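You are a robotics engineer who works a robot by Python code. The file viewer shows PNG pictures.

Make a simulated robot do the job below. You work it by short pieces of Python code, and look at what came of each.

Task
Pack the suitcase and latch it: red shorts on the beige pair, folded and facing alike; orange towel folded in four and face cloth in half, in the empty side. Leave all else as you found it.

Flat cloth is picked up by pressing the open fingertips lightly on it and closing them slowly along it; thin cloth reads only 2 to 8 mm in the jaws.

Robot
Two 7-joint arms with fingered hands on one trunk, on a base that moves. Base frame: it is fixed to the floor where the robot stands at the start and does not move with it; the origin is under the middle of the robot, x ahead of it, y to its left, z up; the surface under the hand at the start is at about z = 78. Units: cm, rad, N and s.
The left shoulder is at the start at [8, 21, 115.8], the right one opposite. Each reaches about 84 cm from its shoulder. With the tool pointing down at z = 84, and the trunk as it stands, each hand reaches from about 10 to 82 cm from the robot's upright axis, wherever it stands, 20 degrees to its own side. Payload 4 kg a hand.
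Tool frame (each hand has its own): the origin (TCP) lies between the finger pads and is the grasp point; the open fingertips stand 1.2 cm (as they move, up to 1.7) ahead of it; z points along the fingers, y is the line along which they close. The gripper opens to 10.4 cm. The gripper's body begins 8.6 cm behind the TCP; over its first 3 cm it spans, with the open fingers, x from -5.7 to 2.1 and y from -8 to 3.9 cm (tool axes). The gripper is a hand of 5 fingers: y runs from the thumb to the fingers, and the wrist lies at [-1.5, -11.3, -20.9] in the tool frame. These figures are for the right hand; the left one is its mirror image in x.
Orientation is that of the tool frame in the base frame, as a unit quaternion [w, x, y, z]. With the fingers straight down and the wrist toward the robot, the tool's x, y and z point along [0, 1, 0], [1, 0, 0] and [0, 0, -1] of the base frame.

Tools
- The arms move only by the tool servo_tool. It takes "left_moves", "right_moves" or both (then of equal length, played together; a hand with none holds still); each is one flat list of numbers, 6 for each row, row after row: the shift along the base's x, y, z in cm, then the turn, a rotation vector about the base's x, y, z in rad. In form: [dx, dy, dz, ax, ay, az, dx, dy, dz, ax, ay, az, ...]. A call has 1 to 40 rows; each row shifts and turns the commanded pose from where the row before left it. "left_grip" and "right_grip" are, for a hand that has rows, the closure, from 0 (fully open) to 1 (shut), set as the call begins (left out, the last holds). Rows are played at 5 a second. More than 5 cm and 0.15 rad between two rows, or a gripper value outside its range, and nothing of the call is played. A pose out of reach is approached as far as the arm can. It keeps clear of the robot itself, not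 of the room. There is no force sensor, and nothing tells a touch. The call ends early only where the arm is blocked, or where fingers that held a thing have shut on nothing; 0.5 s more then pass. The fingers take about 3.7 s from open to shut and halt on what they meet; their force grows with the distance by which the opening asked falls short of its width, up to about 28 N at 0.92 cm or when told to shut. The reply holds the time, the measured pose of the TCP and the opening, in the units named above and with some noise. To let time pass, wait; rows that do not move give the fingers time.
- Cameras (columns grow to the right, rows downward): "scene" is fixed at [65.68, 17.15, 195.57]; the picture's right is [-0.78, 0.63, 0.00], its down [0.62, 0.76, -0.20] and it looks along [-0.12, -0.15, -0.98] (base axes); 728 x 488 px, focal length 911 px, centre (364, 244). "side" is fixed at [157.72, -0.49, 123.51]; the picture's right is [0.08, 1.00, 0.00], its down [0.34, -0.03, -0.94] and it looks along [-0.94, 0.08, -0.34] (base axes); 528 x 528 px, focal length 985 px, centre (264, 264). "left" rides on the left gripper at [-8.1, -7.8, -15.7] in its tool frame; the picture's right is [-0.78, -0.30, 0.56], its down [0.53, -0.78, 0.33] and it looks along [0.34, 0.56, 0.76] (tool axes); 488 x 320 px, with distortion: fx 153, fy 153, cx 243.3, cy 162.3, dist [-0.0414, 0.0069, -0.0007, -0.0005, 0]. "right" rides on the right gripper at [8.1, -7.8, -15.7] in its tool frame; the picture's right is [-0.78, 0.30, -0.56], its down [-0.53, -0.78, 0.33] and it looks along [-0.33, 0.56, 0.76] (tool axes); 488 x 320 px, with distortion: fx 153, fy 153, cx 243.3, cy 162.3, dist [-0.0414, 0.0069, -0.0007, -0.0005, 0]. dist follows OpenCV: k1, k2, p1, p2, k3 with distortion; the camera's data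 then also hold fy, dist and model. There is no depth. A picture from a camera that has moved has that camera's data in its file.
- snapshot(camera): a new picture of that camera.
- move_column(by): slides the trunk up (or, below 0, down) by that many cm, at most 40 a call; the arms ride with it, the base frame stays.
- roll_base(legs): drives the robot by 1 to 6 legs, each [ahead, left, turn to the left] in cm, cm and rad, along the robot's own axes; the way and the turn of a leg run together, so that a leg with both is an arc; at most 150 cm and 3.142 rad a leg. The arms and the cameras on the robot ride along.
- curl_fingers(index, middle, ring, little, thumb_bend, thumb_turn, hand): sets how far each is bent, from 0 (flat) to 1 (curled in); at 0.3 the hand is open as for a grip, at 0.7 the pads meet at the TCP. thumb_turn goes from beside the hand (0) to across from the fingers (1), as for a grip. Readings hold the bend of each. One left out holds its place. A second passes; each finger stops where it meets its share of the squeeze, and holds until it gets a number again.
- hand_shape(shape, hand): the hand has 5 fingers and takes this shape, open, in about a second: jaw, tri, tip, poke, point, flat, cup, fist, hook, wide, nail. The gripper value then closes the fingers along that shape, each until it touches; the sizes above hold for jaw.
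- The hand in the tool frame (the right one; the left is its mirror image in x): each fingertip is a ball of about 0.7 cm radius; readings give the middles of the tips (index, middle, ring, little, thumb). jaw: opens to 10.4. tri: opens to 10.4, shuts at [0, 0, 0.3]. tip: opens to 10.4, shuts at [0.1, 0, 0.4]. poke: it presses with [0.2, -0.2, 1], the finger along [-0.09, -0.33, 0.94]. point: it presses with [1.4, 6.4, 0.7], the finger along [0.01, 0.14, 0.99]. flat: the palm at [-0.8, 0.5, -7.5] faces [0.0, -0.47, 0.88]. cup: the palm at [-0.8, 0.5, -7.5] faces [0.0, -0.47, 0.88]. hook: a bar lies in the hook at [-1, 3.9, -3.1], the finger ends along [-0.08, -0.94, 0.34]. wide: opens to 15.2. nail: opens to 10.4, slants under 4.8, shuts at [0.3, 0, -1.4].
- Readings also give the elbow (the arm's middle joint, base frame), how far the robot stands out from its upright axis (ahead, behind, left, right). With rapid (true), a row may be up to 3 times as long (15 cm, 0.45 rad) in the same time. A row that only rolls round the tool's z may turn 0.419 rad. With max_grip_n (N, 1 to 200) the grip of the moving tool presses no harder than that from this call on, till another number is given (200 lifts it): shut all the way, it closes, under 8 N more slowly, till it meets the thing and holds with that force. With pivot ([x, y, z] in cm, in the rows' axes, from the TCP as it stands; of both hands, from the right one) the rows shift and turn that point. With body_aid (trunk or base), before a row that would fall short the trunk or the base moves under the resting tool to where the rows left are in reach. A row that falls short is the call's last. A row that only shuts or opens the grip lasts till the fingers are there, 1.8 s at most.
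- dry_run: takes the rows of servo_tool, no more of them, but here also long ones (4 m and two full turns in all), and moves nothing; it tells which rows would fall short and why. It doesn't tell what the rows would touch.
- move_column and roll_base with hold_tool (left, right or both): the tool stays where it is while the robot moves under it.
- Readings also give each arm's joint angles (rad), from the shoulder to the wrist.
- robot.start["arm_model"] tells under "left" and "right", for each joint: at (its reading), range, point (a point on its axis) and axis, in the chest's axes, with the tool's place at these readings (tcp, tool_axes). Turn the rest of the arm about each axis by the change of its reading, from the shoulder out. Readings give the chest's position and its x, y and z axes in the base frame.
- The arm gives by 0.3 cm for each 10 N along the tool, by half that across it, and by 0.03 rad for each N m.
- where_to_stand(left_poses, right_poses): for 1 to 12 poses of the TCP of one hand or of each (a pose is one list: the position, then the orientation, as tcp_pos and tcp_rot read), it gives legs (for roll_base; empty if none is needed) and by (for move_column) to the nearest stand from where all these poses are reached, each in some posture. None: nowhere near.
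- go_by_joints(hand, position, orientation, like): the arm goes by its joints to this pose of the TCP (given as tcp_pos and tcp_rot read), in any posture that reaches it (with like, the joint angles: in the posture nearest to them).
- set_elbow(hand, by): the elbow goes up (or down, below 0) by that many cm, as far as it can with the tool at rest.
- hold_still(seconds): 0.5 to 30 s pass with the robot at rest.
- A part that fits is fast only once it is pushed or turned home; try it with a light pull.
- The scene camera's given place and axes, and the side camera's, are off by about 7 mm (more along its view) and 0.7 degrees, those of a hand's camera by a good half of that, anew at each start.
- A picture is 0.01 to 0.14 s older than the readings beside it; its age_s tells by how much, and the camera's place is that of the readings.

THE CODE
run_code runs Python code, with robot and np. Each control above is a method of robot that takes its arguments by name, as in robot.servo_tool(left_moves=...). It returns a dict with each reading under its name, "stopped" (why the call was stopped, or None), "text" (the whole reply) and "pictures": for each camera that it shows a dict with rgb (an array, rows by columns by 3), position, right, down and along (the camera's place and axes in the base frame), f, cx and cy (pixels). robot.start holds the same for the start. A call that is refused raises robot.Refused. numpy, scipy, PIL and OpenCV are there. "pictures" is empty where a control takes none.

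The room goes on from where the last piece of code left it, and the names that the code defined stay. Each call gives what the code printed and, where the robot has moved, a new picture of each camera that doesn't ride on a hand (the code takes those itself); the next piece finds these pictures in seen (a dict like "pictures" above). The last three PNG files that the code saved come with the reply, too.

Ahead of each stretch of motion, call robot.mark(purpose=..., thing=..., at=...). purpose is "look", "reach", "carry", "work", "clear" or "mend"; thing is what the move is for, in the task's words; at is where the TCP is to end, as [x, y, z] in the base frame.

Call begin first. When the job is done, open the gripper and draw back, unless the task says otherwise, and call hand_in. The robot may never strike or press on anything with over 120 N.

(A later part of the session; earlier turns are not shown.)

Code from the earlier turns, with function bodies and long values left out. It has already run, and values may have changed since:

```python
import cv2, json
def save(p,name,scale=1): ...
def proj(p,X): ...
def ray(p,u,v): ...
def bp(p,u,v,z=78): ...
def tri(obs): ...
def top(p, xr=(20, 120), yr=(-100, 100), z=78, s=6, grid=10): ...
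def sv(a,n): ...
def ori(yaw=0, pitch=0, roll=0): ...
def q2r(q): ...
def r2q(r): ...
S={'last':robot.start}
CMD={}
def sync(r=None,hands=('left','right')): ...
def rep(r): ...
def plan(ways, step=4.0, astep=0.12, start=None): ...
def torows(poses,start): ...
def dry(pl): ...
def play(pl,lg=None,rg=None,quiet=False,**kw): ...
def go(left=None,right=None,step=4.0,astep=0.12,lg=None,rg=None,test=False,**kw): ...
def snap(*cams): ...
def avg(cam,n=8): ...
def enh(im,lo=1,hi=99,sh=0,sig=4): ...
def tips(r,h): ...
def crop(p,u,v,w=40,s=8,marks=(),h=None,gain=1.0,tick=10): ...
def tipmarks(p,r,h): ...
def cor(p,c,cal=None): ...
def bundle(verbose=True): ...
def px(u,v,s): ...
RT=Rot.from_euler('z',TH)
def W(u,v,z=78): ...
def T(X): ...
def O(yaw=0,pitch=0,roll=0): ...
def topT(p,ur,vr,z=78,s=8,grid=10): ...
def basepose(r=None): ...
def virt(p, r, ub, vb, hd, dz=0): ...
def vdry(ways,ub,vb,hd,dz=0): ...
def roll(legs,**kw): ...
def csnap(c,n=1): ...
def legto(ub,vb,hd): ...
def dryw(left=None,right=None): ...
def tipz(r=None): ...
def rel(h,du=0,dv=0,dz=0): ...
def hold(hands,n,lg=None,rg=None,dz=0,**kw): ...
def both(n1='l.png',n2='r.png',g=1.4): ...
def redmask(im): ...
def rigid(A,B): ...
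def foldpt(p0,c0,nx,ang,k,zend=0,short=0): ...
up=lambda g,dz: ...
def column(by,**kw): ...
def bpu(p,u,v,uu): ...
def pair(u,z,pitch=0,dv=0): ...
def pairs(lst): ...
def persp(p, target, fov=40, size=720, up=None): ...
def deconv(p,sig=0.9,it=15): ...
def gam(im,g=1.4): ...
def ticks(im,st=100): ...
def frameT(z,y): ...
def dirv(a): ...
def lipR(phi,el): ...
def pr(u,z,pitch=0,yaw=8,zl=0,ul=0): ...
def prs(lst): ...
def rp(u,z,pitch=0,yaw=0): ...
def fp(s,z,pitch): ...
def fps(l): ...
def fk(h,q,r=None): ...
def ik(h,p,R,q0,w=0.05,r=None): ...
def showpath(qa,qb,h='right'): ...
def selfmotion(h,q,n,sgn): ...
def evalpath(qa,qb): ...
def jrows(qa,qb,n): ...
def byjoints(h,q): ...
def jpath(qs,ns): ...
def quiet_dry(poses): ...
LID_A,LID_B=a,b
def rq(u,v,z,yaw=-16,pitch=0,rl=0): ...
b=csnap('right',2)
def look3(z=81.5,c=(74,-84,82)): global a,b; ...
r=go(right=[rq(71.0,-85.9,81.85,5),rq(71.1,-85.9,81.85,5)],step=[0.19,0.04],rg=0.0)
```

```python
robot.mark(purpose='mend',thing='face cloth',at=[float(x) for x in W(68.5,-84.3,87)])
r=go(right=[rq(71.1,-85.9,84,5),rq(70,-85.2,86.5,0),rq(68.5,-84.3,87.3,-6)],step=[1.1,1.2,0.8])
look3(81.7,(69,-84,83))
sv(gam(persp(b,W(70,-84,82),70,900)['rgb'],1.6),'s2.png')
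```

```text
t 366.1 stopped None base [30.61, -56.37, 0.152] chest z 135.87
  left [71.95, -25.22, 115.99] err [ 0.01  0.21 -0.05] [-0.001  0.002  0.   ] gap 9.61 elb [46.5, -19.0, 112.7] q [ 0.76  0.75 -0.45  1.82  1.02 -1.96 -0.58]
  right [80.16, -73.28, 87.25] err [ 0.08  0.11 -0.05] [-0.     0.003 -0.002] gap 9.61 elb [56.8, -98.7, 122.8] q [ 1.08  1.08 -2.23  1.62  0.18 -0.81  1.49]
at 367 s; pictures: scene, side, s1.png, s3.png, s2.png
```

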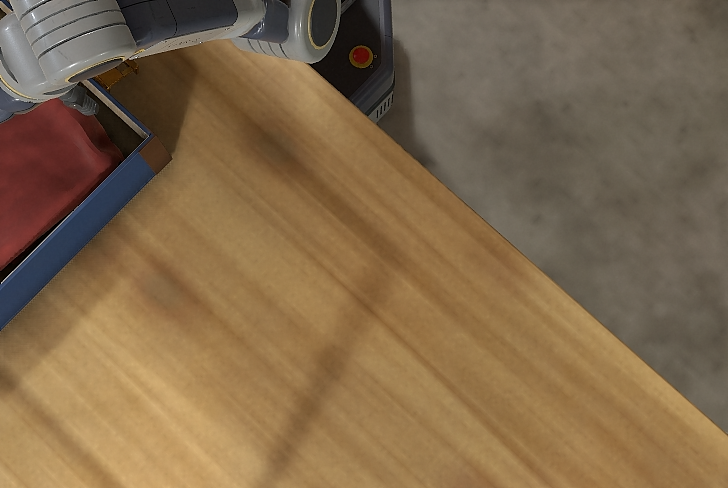

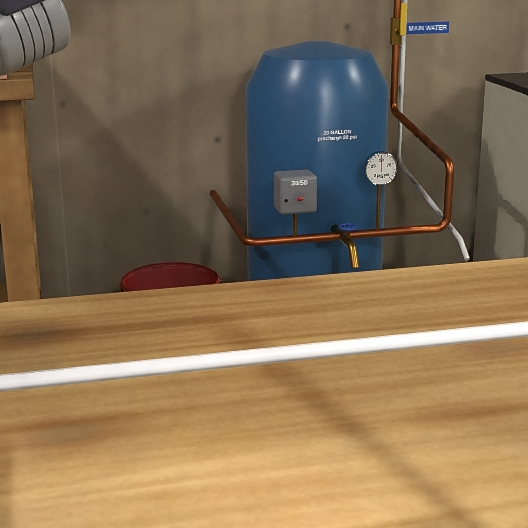

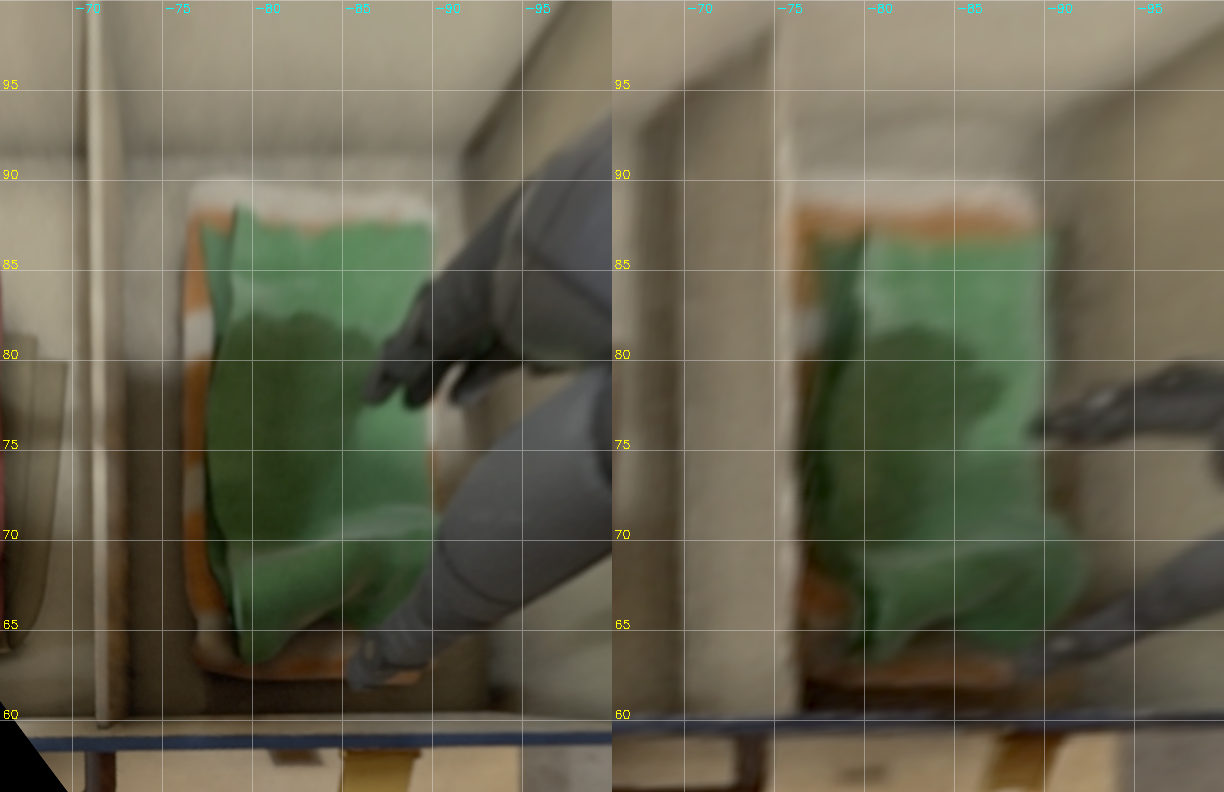

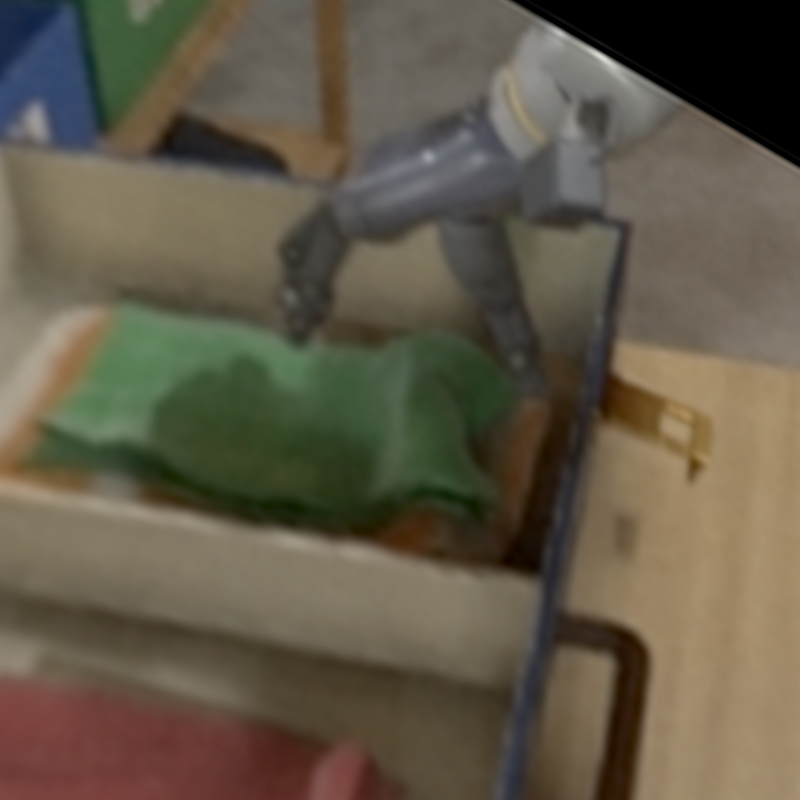

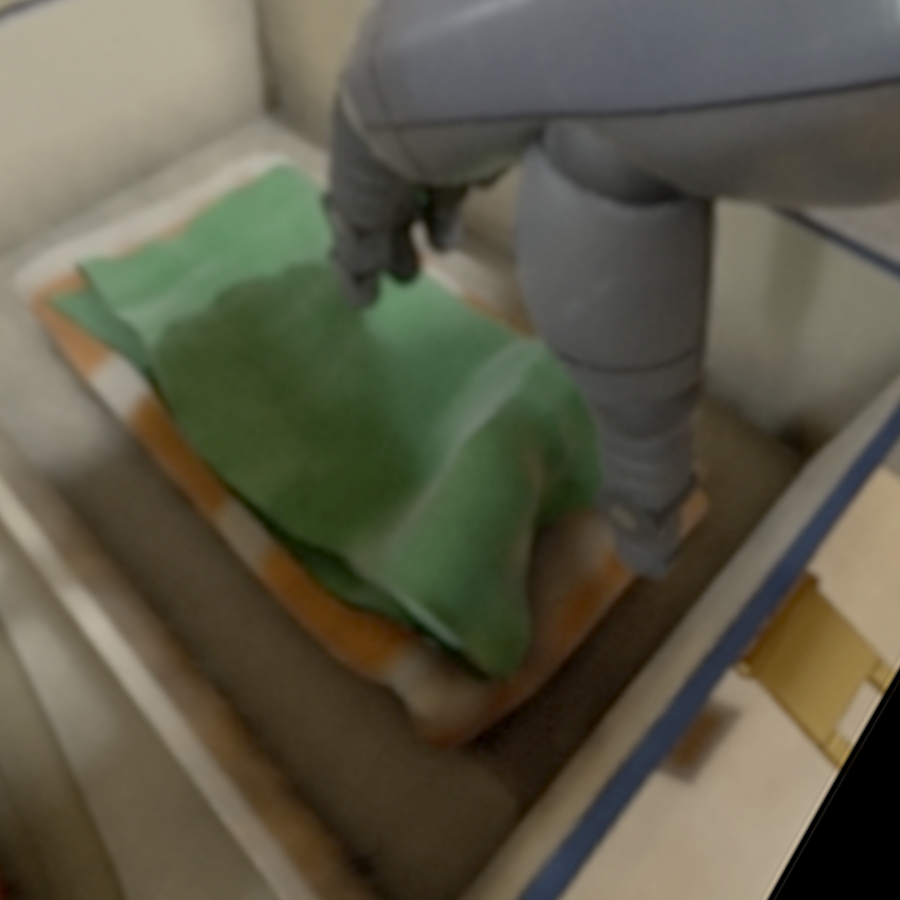

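```python
r=robot.snapshot(camera='right'); print(r['text'][:900])
print(T(CMD['right'][0]),T(CMD['left'][0]),S['last']['t'])
look3(81.7,(69,-84,83))
sv(gam(persp(b,W(70,-84,82),70,900)['rgb'],1.6),'s2.png')
```

```text
taken
[ 68.5 -84.3  87.3] [ 67.45 -35.67 116.04] 366.1
at 369 s; pictures: s1.png, s3.png, s2.png
```

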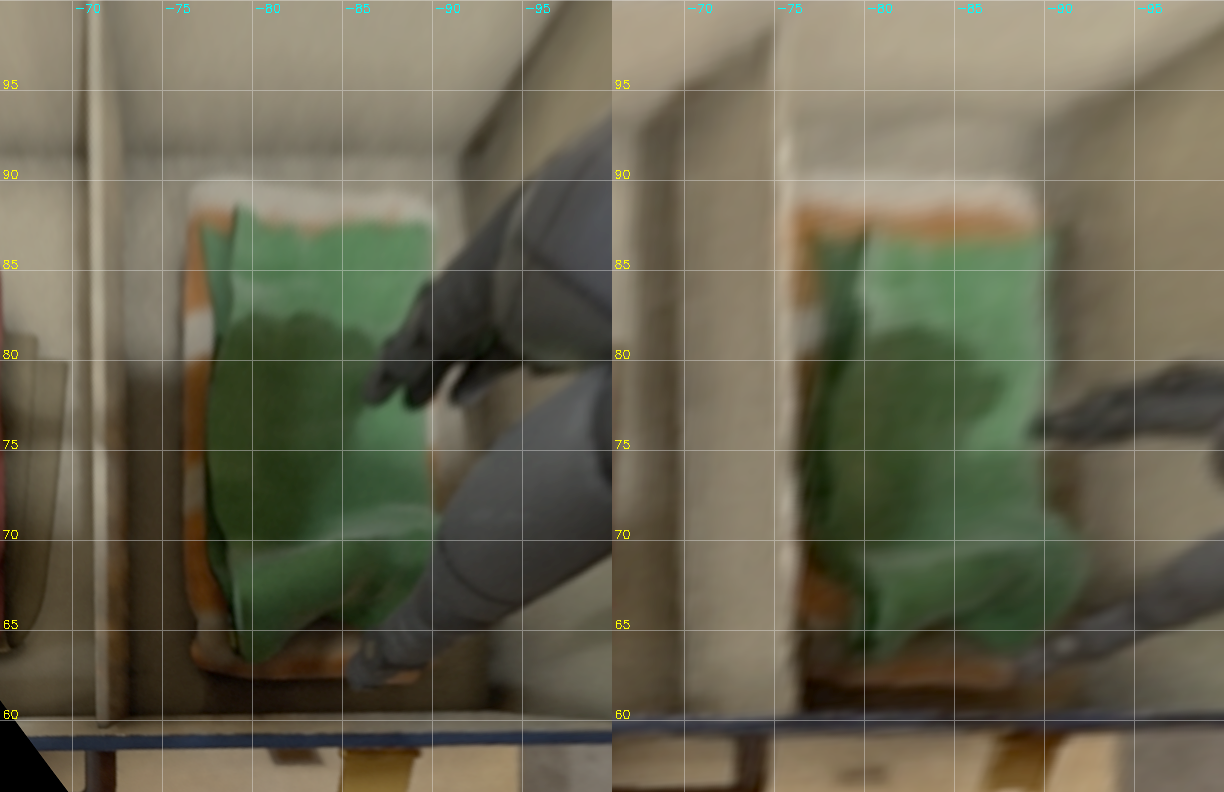

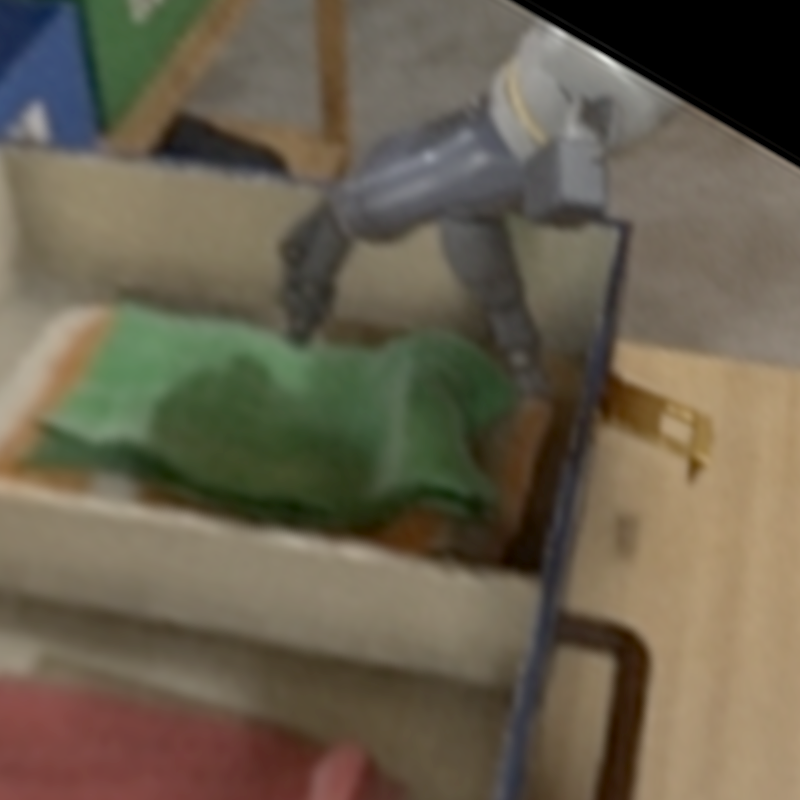

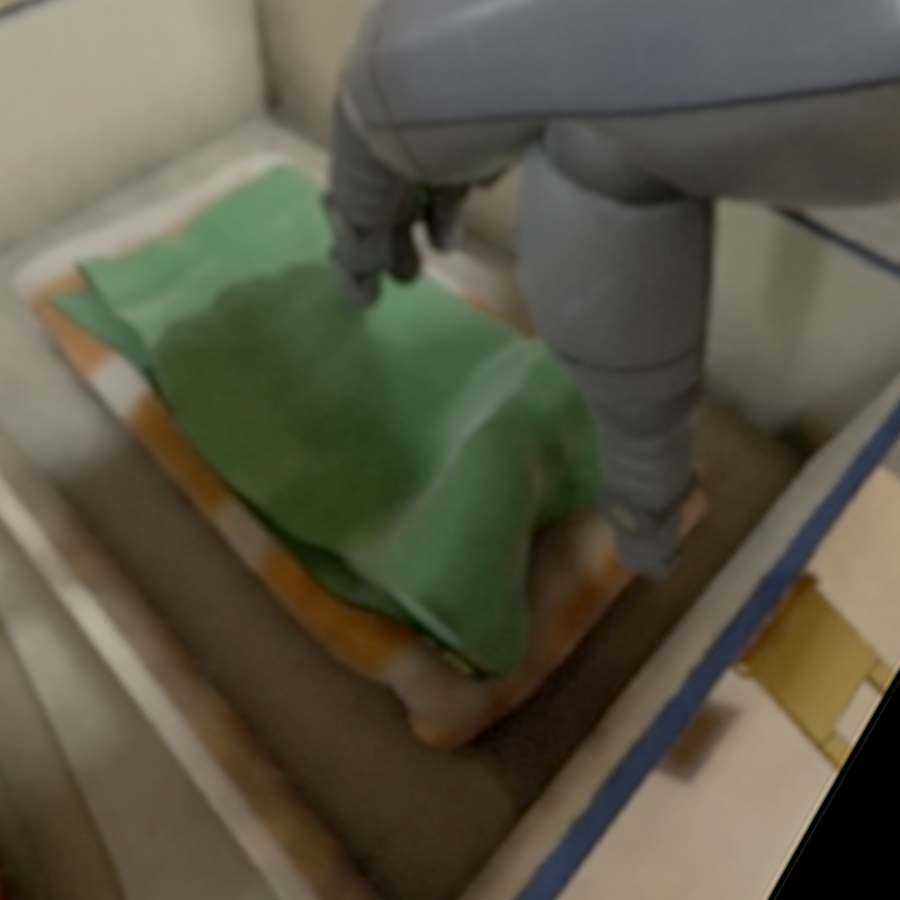

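```python
robot.mark(purpose='mend',thing='face cloth',at=[float(x) for x in W(68.5,-84.4,90)])
r=go(right=[rq(68.4,-84.4,83.55,2),rq(68.5,-84.4,83.55,2),rq(68.6,-84.4,86,1),rq(68.6,-84.4,90,0)],step=[0.75,0.0067,0.85,1.0],rg=1)
print(r['right_finger_gap'])
look3(81.7,(69,-84,85))
sv(gam(persp(b,W(70,-84,85),70,900)['rgb'],1.6),'s2.png')
```

```text
t 375.1 stopped None base [30.61, -56.37, 0.152] chest z 136.05
  left [71.95, -25.23, 115.98] err [ 0.01  0.2  -0.06] [-0.001  0.002  0.   ] gap 9.61 elb [46.4, -19.1, 112.7] q [ 0.76  0.74 -0.45  1.82  1.02 -1.96 -0.58]
  right [80.3, -73.44, 90.03] err [0.11 0.03 0.03] [-0.003 -0.003  0.001] gap 0.0 elb [57.5, -99.8, 126.2] q [ 1.08  1.2  -2.24  1.68  0.25 -0.73  1.43]
0.0
at 376 s; pictures: scene, side, s1.png, s3.png, s2.png
```

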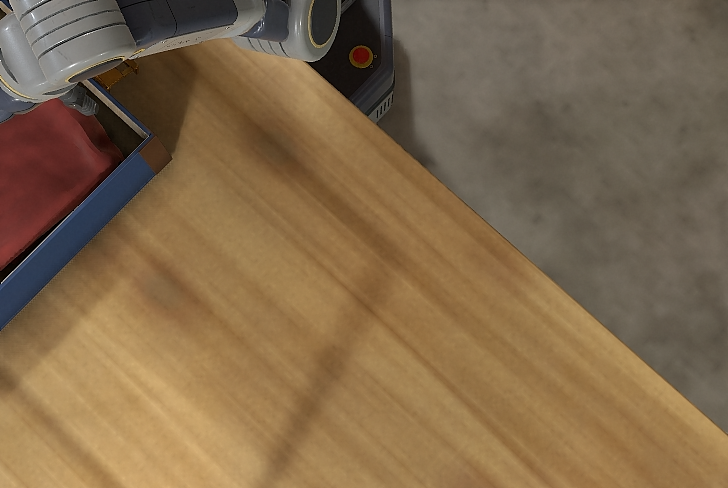

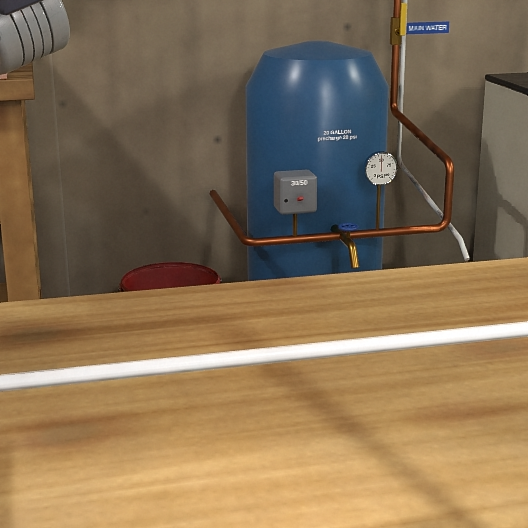

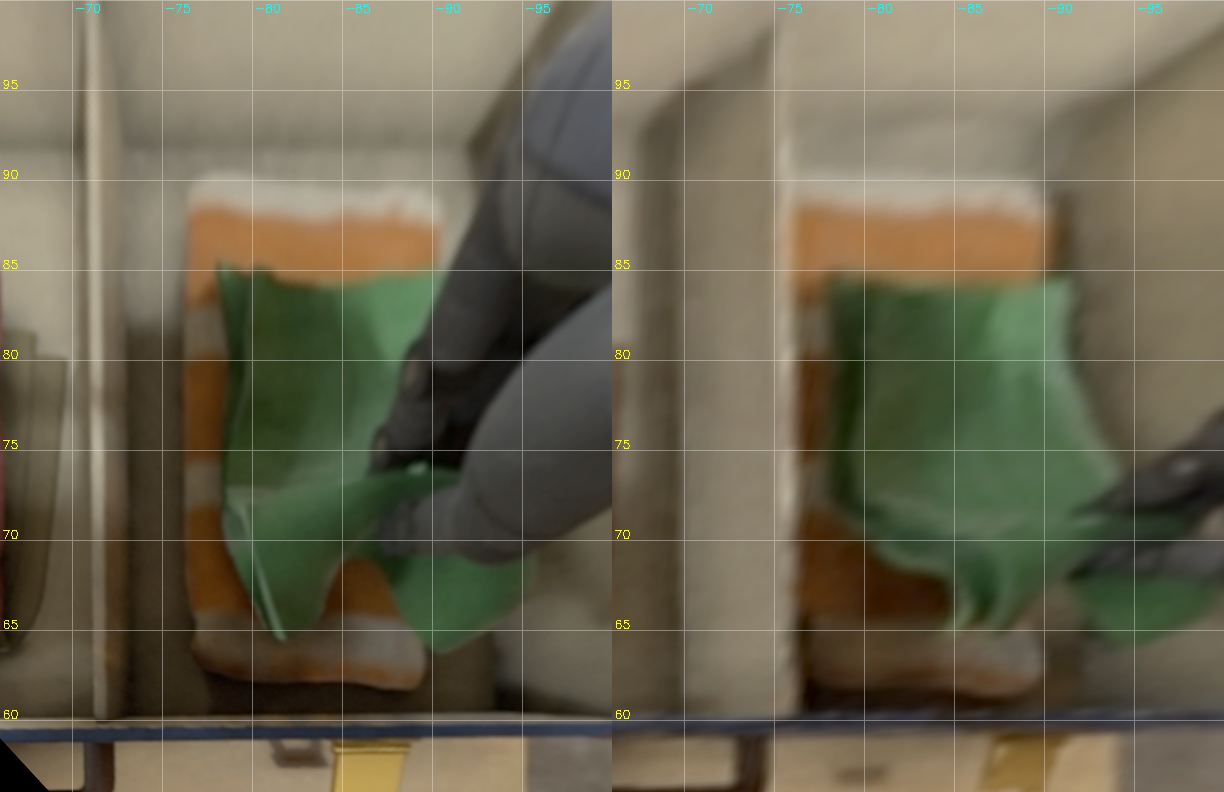

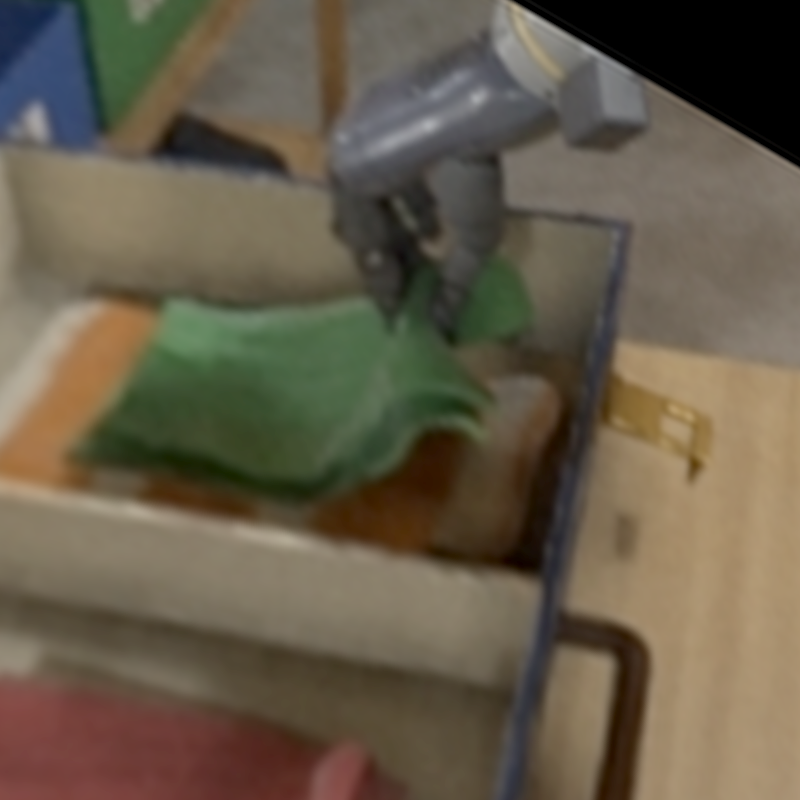

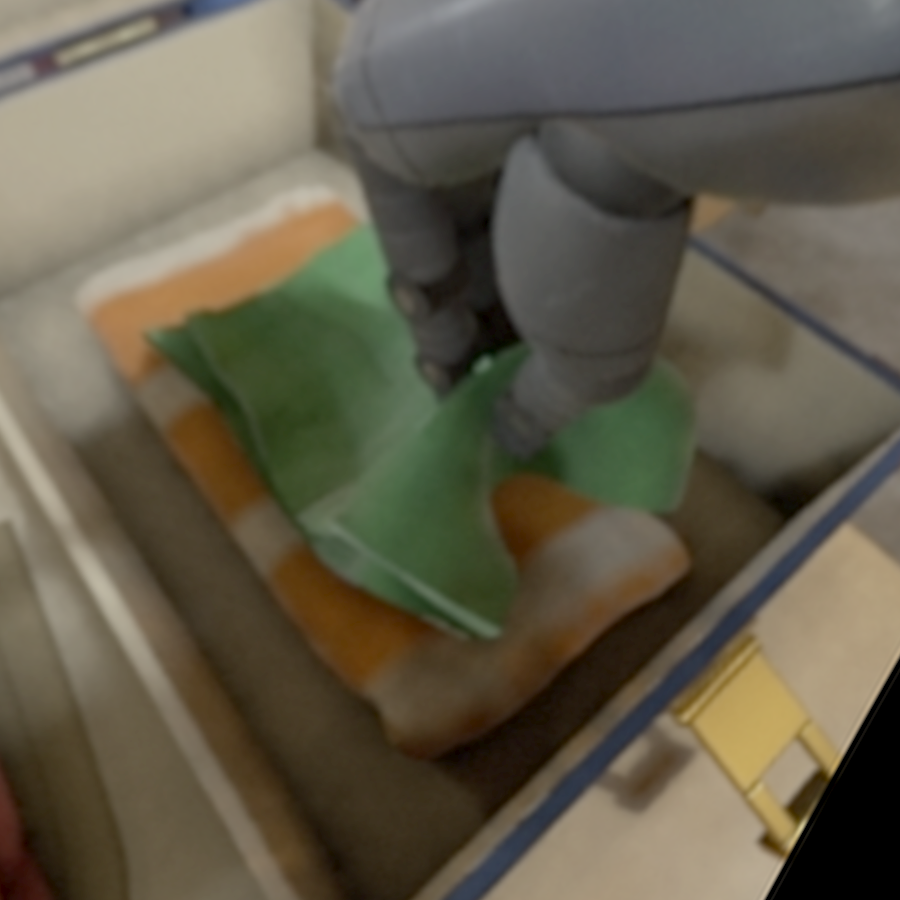

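```python
robot.mark(purpose='mend',thing='face cloth',at=[float(x) for x in W(69,-84.2,92)])
r=go(right=[rq(69,-84.2,90.3,0),rq(68.6,-84.2,91,0),rq(69,-84.2,92,0)],step=[0.14,0.17,0.3],rg=0.25)
look3(81.7,(68,-84,83))
sv(gam(persp(b,W(70,-84,82),70,900)['rgb'],1.6),'s2.png')
```

```text
t 378.6 stopped None base [30.61, -56.37, 0.152] chest z 135.98
  left [71.96, -25.23, 115.98] err [ 0.02  0.2  -0.06] [-0.001  0.002  0.   ] gap 9.61 elb [46.5, -19.1, 112.7] q [ 0.76  0.74 -0.45  1.82  1.02 -1.96 -0.58]
  right [80.71, -73.12, 91.98] err [ 0.15  0.1  -0.02] [-0.003 -0.003  0.002] gap 7.99 elb [58.3, -99.9, 127.8] q [ 1.06  1.25 -2.22  1.73  0.31 -0.76  1.43]
at 379 s; pictures: scene, side, s1.png, s3.png, s2.png
```

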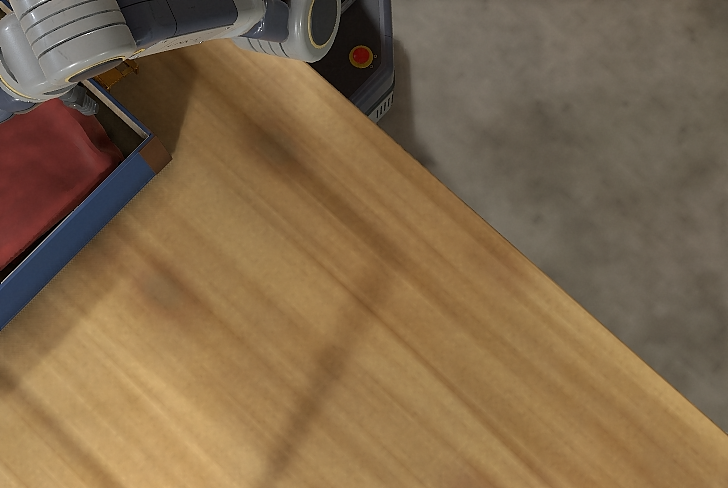

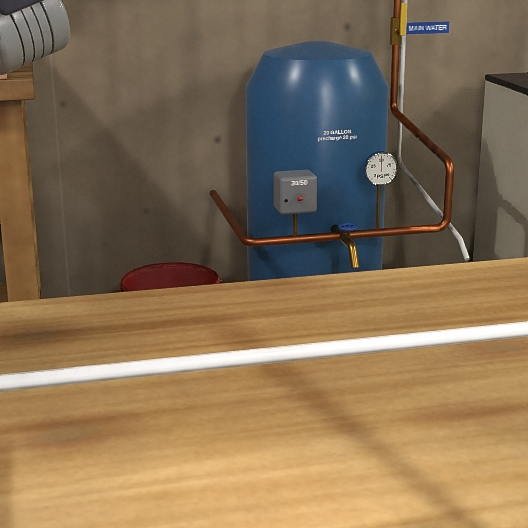

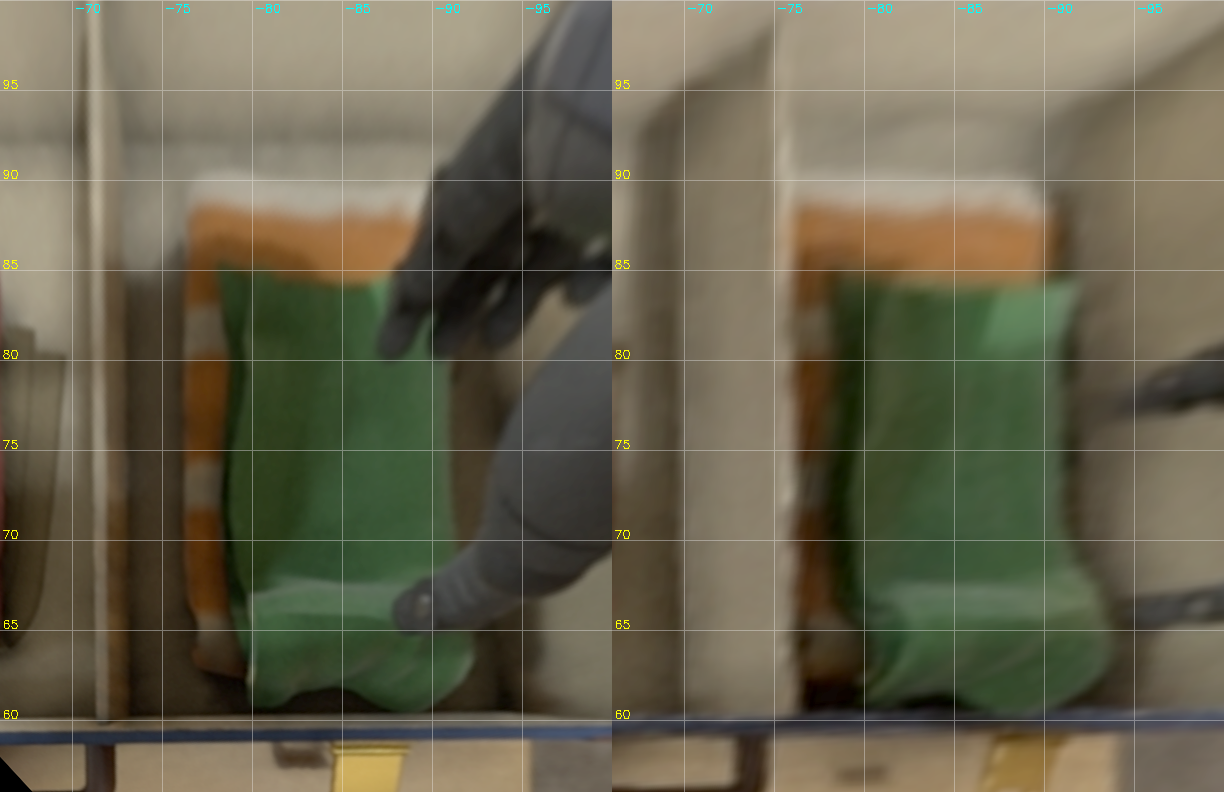

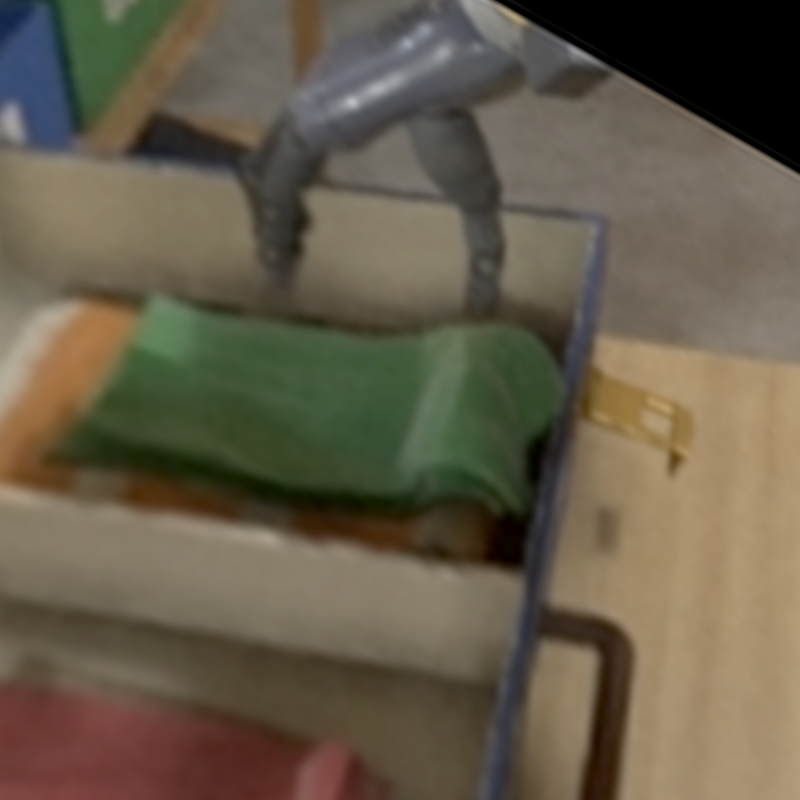

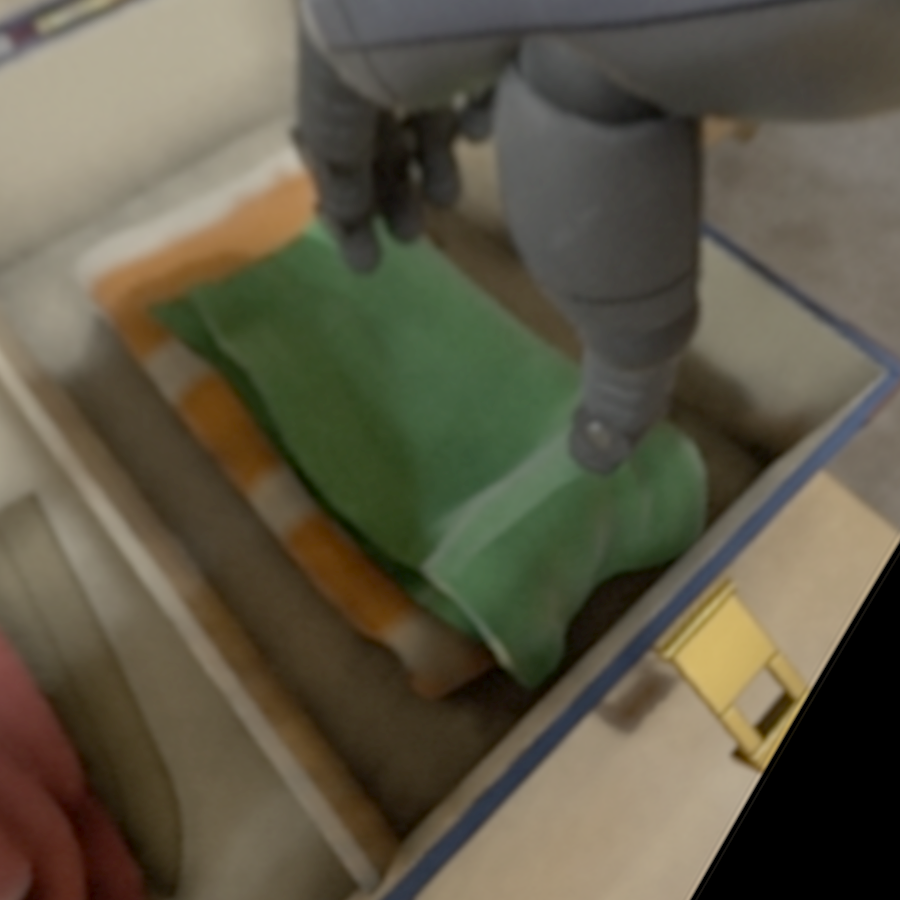

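```python
robot.mark(purpose='work',thing='face cloth and orange towel',at=[float(x) for x in W(81,-83,82.1)])
r=go(right=[rq(76,-83.2,88,-1),rq(78.2,-83,84.6,-1),rq(78.3,-83,82.1,-1),rq(81.2,-83,82.1,-1)],step=[2.7,2,0.9,0.6],rg=0.33)
look3(81.7,(70,-84,83))
```

```text
t 382.8 stopped None base [30.61, -56.37, 0.152] chest z 135.93
  left [71.95, -25.19, 115.97] err [ 0.01  0.24 -0.07] [-0.001  0.002  0.   ] gap 9.61 elb [46.5, -19.1, 112.7] q [ 0.76  0.74 -0.45  1.82  1.02 -1.96 -0.58]
  right [92.59, -70.2, 82.18] err [0.14 0.05 0.08] [ 0.002 -0.001 -0.   ] gap 5.86 elb [65.1, -89.6, 122.6] q [ 0.61  1.08 -2.13  0.96  0.52 -0.44  1.32]
at 383 s; pictures: scene, side, s2.png, s1.png, s3.png
```

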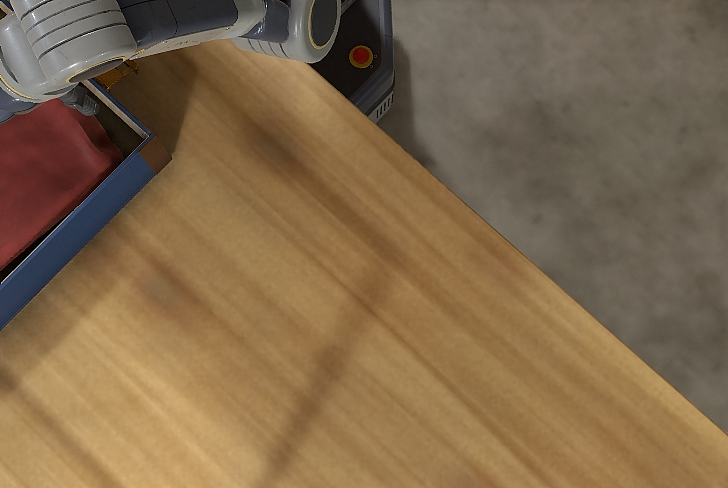

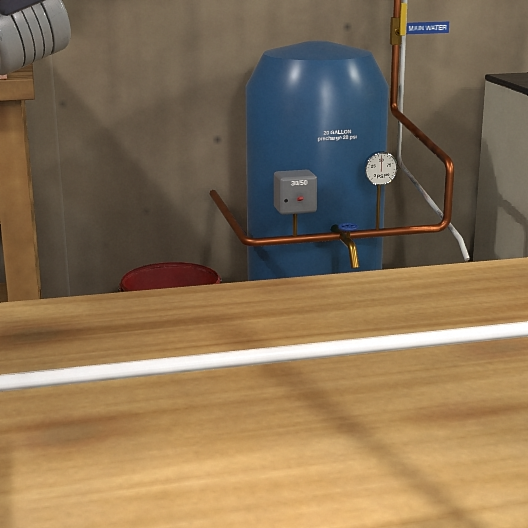

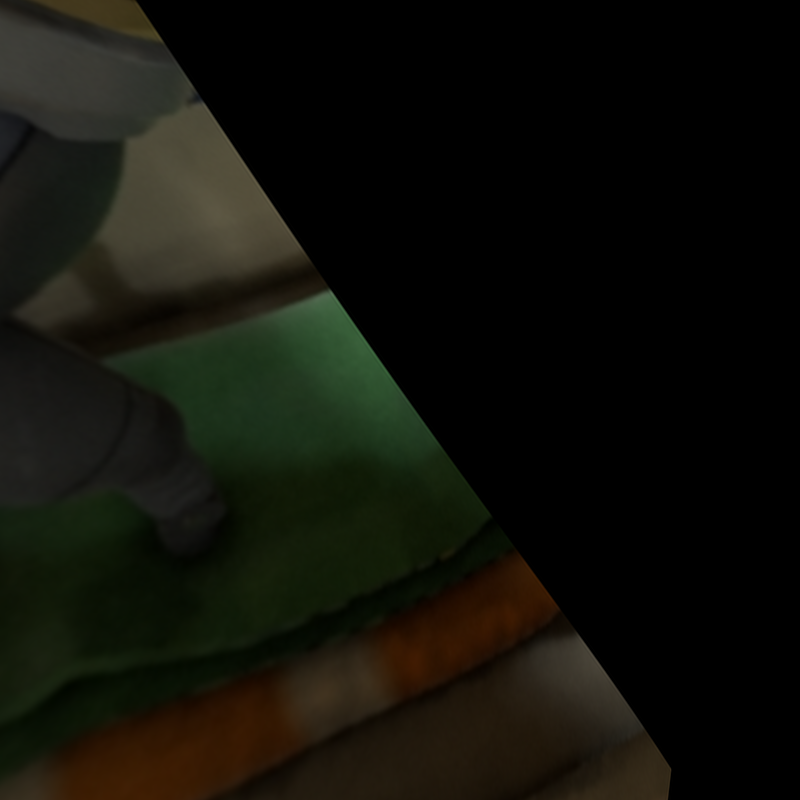

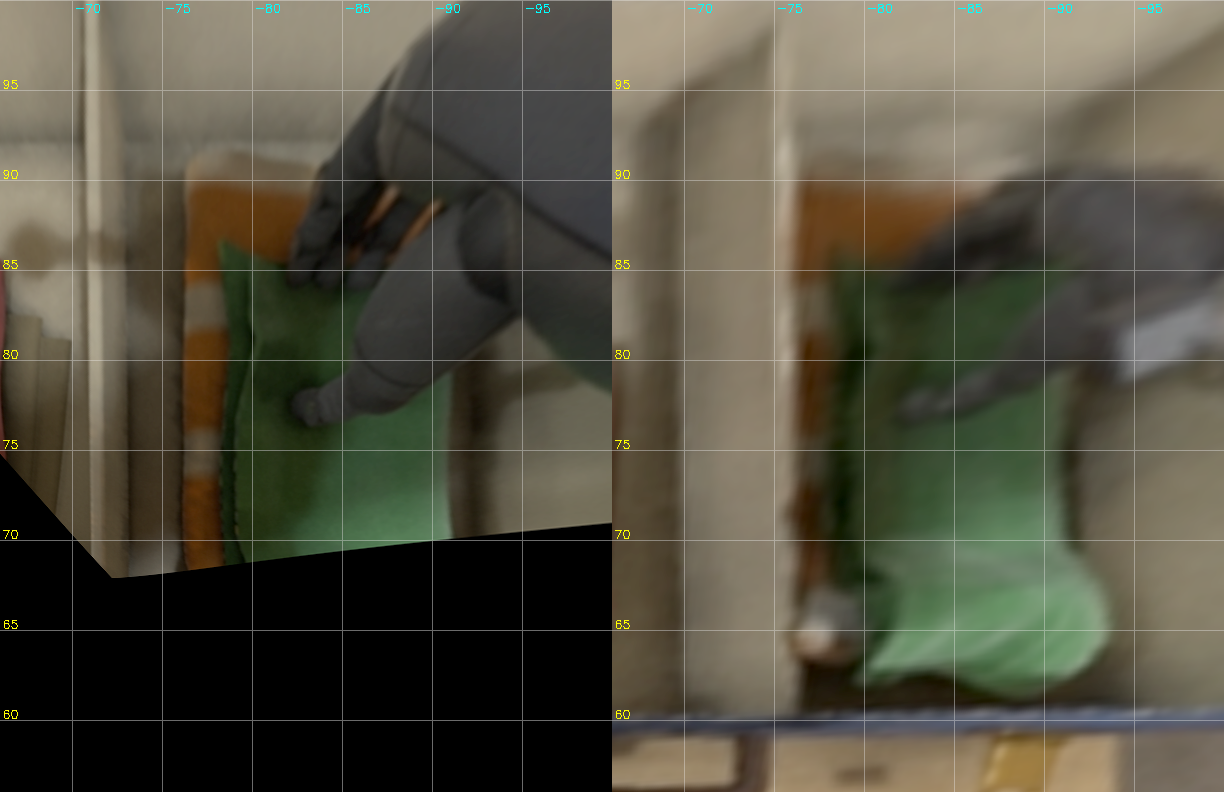

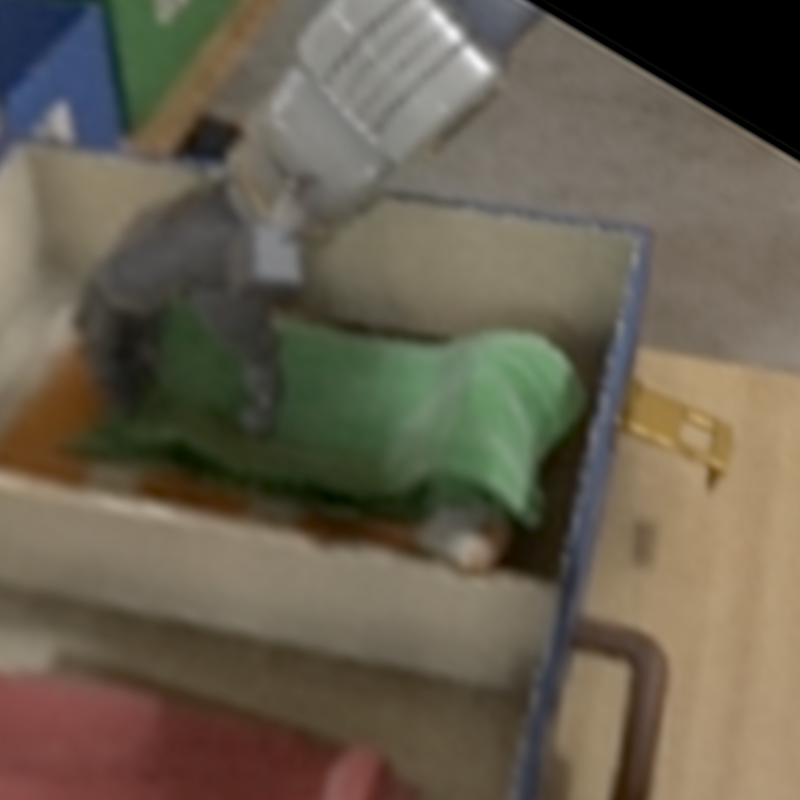

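```python
def bpv(p,u,v,vv):
    d=RT.inv().apply(ray(p,u,v));o=RT.inv().apply(p['position']);return np.round(o+d*(vv-o[1])/d[1],2)
A=csnap('left',6)
pa=persp(A,W(100,-45,110),70,900); pb=persp(LID_B,W(100,-85,112),80,900)
print(T(A['position']),T(LID_B['position']))
sv(gam(pa['rgb'],1.3),'s1.png'); sv(gam(pb['rgb'],1.3),'s2.png')
sv(np.hstack([crop(A,112,152,30,8,gain=1.3),crop(LID_B,345,65,30,8,h=30,gain=1.3)]),'s3.png')
```

```text
[ 56.4  -34.54 131.71] [ 70.67 -75.93 129.27]
at 386 s; pictures: s1.png, s2.png, s3.png
```

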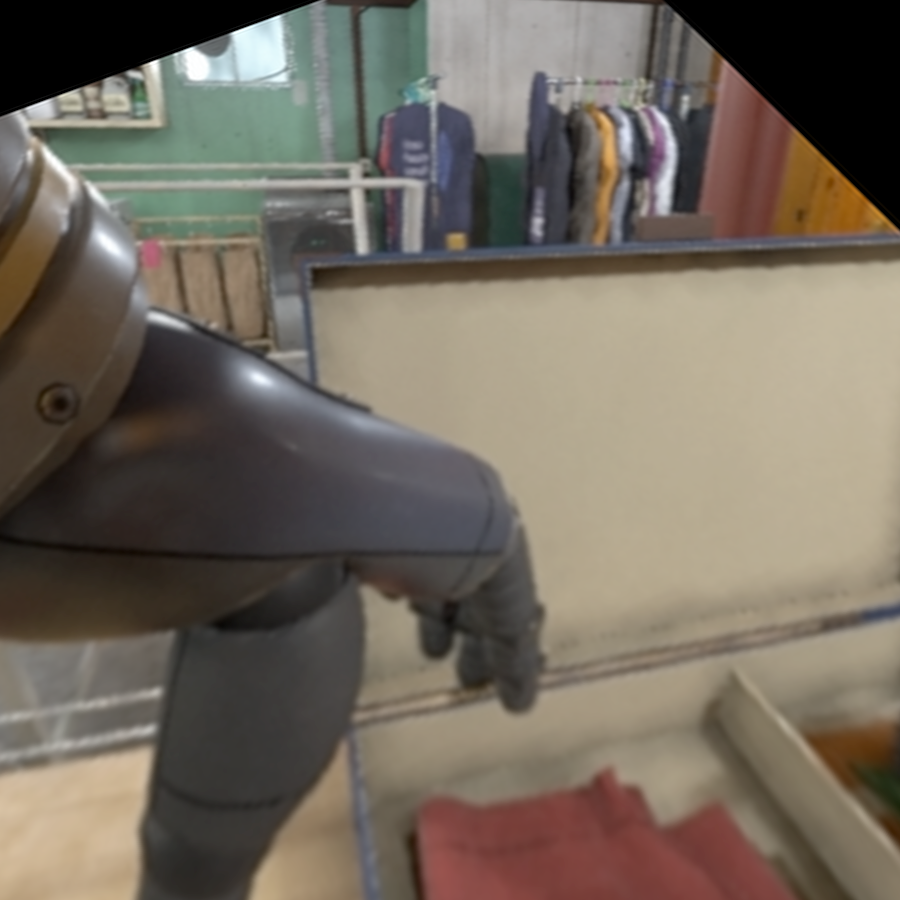

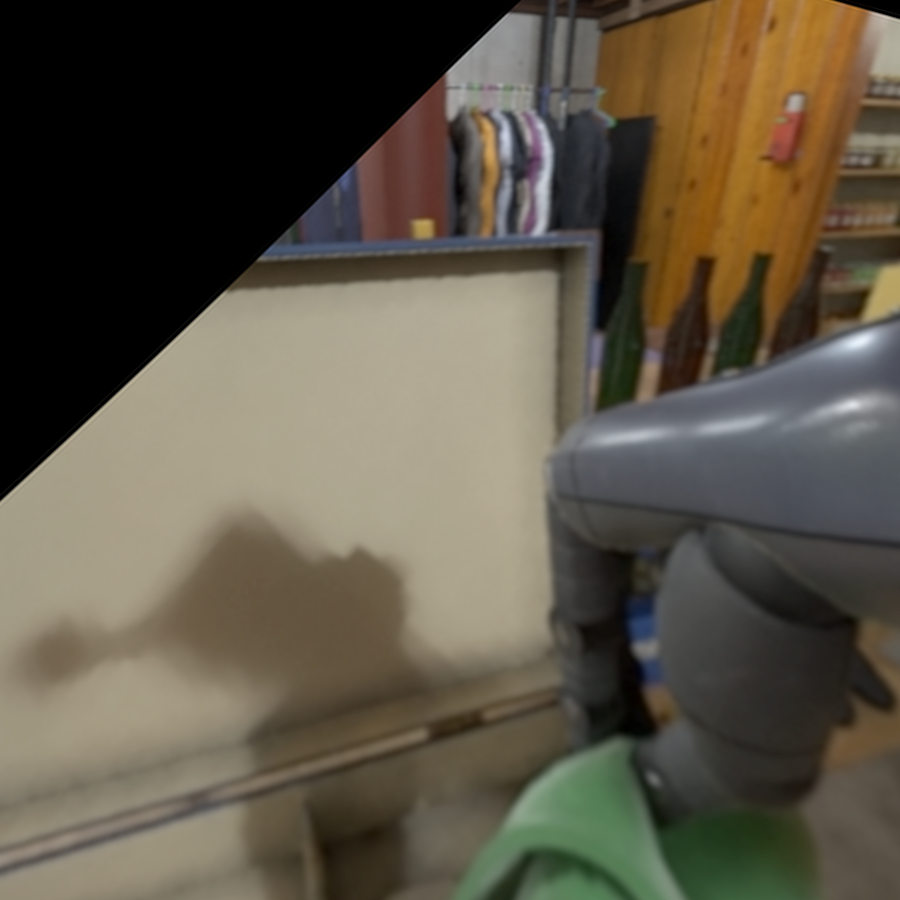

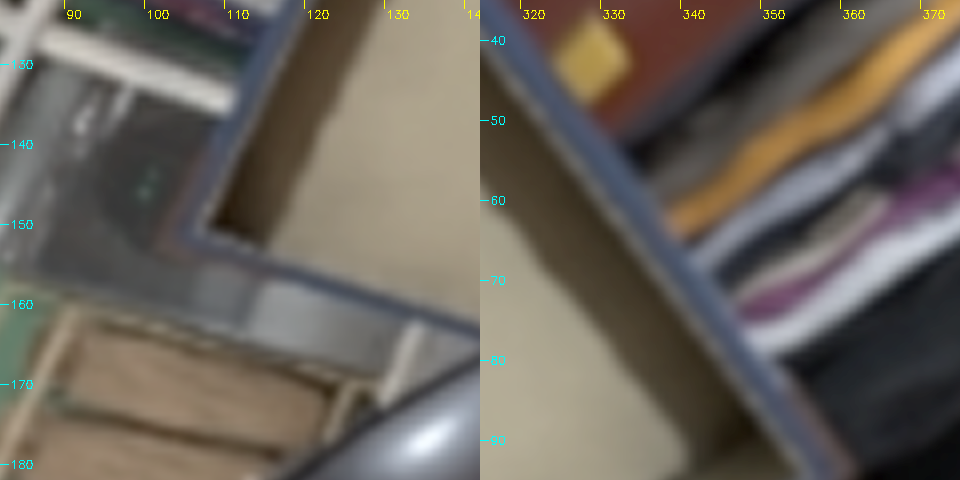

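```python
print('TR rim outer',bpv(pb,594,240,-95.4),'inner',bpv(pb,586,246,-94.7),'panel corner',bpv(pb,558,268,-94.7))
print('peg R', [bpv(pb,423,229,vv) for vv in (-83.5,-84.5)])
print('TL',[bpu(pa,306,264,uu) for uu in (100,102,104,106)])
print('peg L',[bpu(pa,456,241,uu) for uu in (103,105,107)])
print('peg R',[bpu(pb,423,229,uu) for uu in (103,105,107)])
print('TR',[bpu(pb,594,240,uu) for uu in (100,102,104,106)])
sv(np.hstack([crop(A,195,12,30,8,h=30,gain=1.3),crop(A,262,62,30,8,h=30,gain=1.3)]),'s3.png')
# model overlay
def lidpts(ang,hu=96,hz=88.3,L=36.6,dep=4):
    c,s_=np.cos(np.radians(ang)),np.sin(np.radians(ang))
    f=lambda r,d,v:W(hu-r*c+d*s_,v,hz+r*s_+d*c)
    return [[f(0.3,0,-35.4),f(L,0,-35.4)],[f(L,0,-35.4),f(L,0,-95.4)],[f(L,0,-95.4),f(0.3,0,-95.4)],[f(0.3,0,-95.4),f(0.3,0,-35.4)],[f(0.9,dep-0.6,-36),f(0.9,dep-0.6,-94.8)],[f(0.9,dep-0.6,-94.8),f(L-0.6,dep-0.6,-94.8)]]
def overlay(p,segs,s=2,col=(0,255,0)):
    im=cv2.resize(gam(p['rgb'],1.3),None,fx=s,fy=s,interpolation=cv2.INTER_CUBIC)
    for a_,b_ in segs:
        X=np.linspace(a_,b_,40); uv,d=proj(p,X)
        for (x,y),dd in zip(uv,d):
            if dd>1: cv2.circle(im,(int((x+.5)*s),int((y+.5)*s)),1,col,-1)
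    return im
box=[[W(59,-35.4,88),W(59,-95.4,88)],[W(59,-35.4,88),W(95.5,-35.4,88)],[W(59,-95.4,88),W(95.5,-95.4,88)],[W(95.5,-35.4,88),W(95.5,-95.4,88)]]
sv(overlay(A,lidpts(103)+box,2.5),'s1.png'); sv(overlay(LID_B,lidpts(103)+box,2.5),'s2.png')
```

```text
TR rim outer [102.63 -95.4  124.19] inner [102.33 -94.7  123.9 ] panel corner [105.73 -94.7  121.95]
peg R [array([ 99.94, -83.5 , 125.58]), array([103.81, -84.5 , 125.09])]
TL [array([100.  , -35.43, 124.43]), array([102.  , -35.47, 124.1 ]), array([104.  , -35.52, 123.76]), array([106.  , -35.56, 123.43])]
peg L [array([103.  , -46.16, 125.11]), array([105.  , -46.66, 124.83]), array([107.  , -47.16, 124.55])]
peg R [array([103.  , -84.29, 125.19]), array([105.  , -84.81, 124.94]), array([107.  , -85.33, 124.69])]
TR [array([100. , -93.8, 124.6]), array([102.  , -95.02, 124.29]), array([104.  , -96.24, 123.97]), array([106.  , -97.46, 123.65])]
at 386 s; pictures: s3.png, s1.png, s2.png
```

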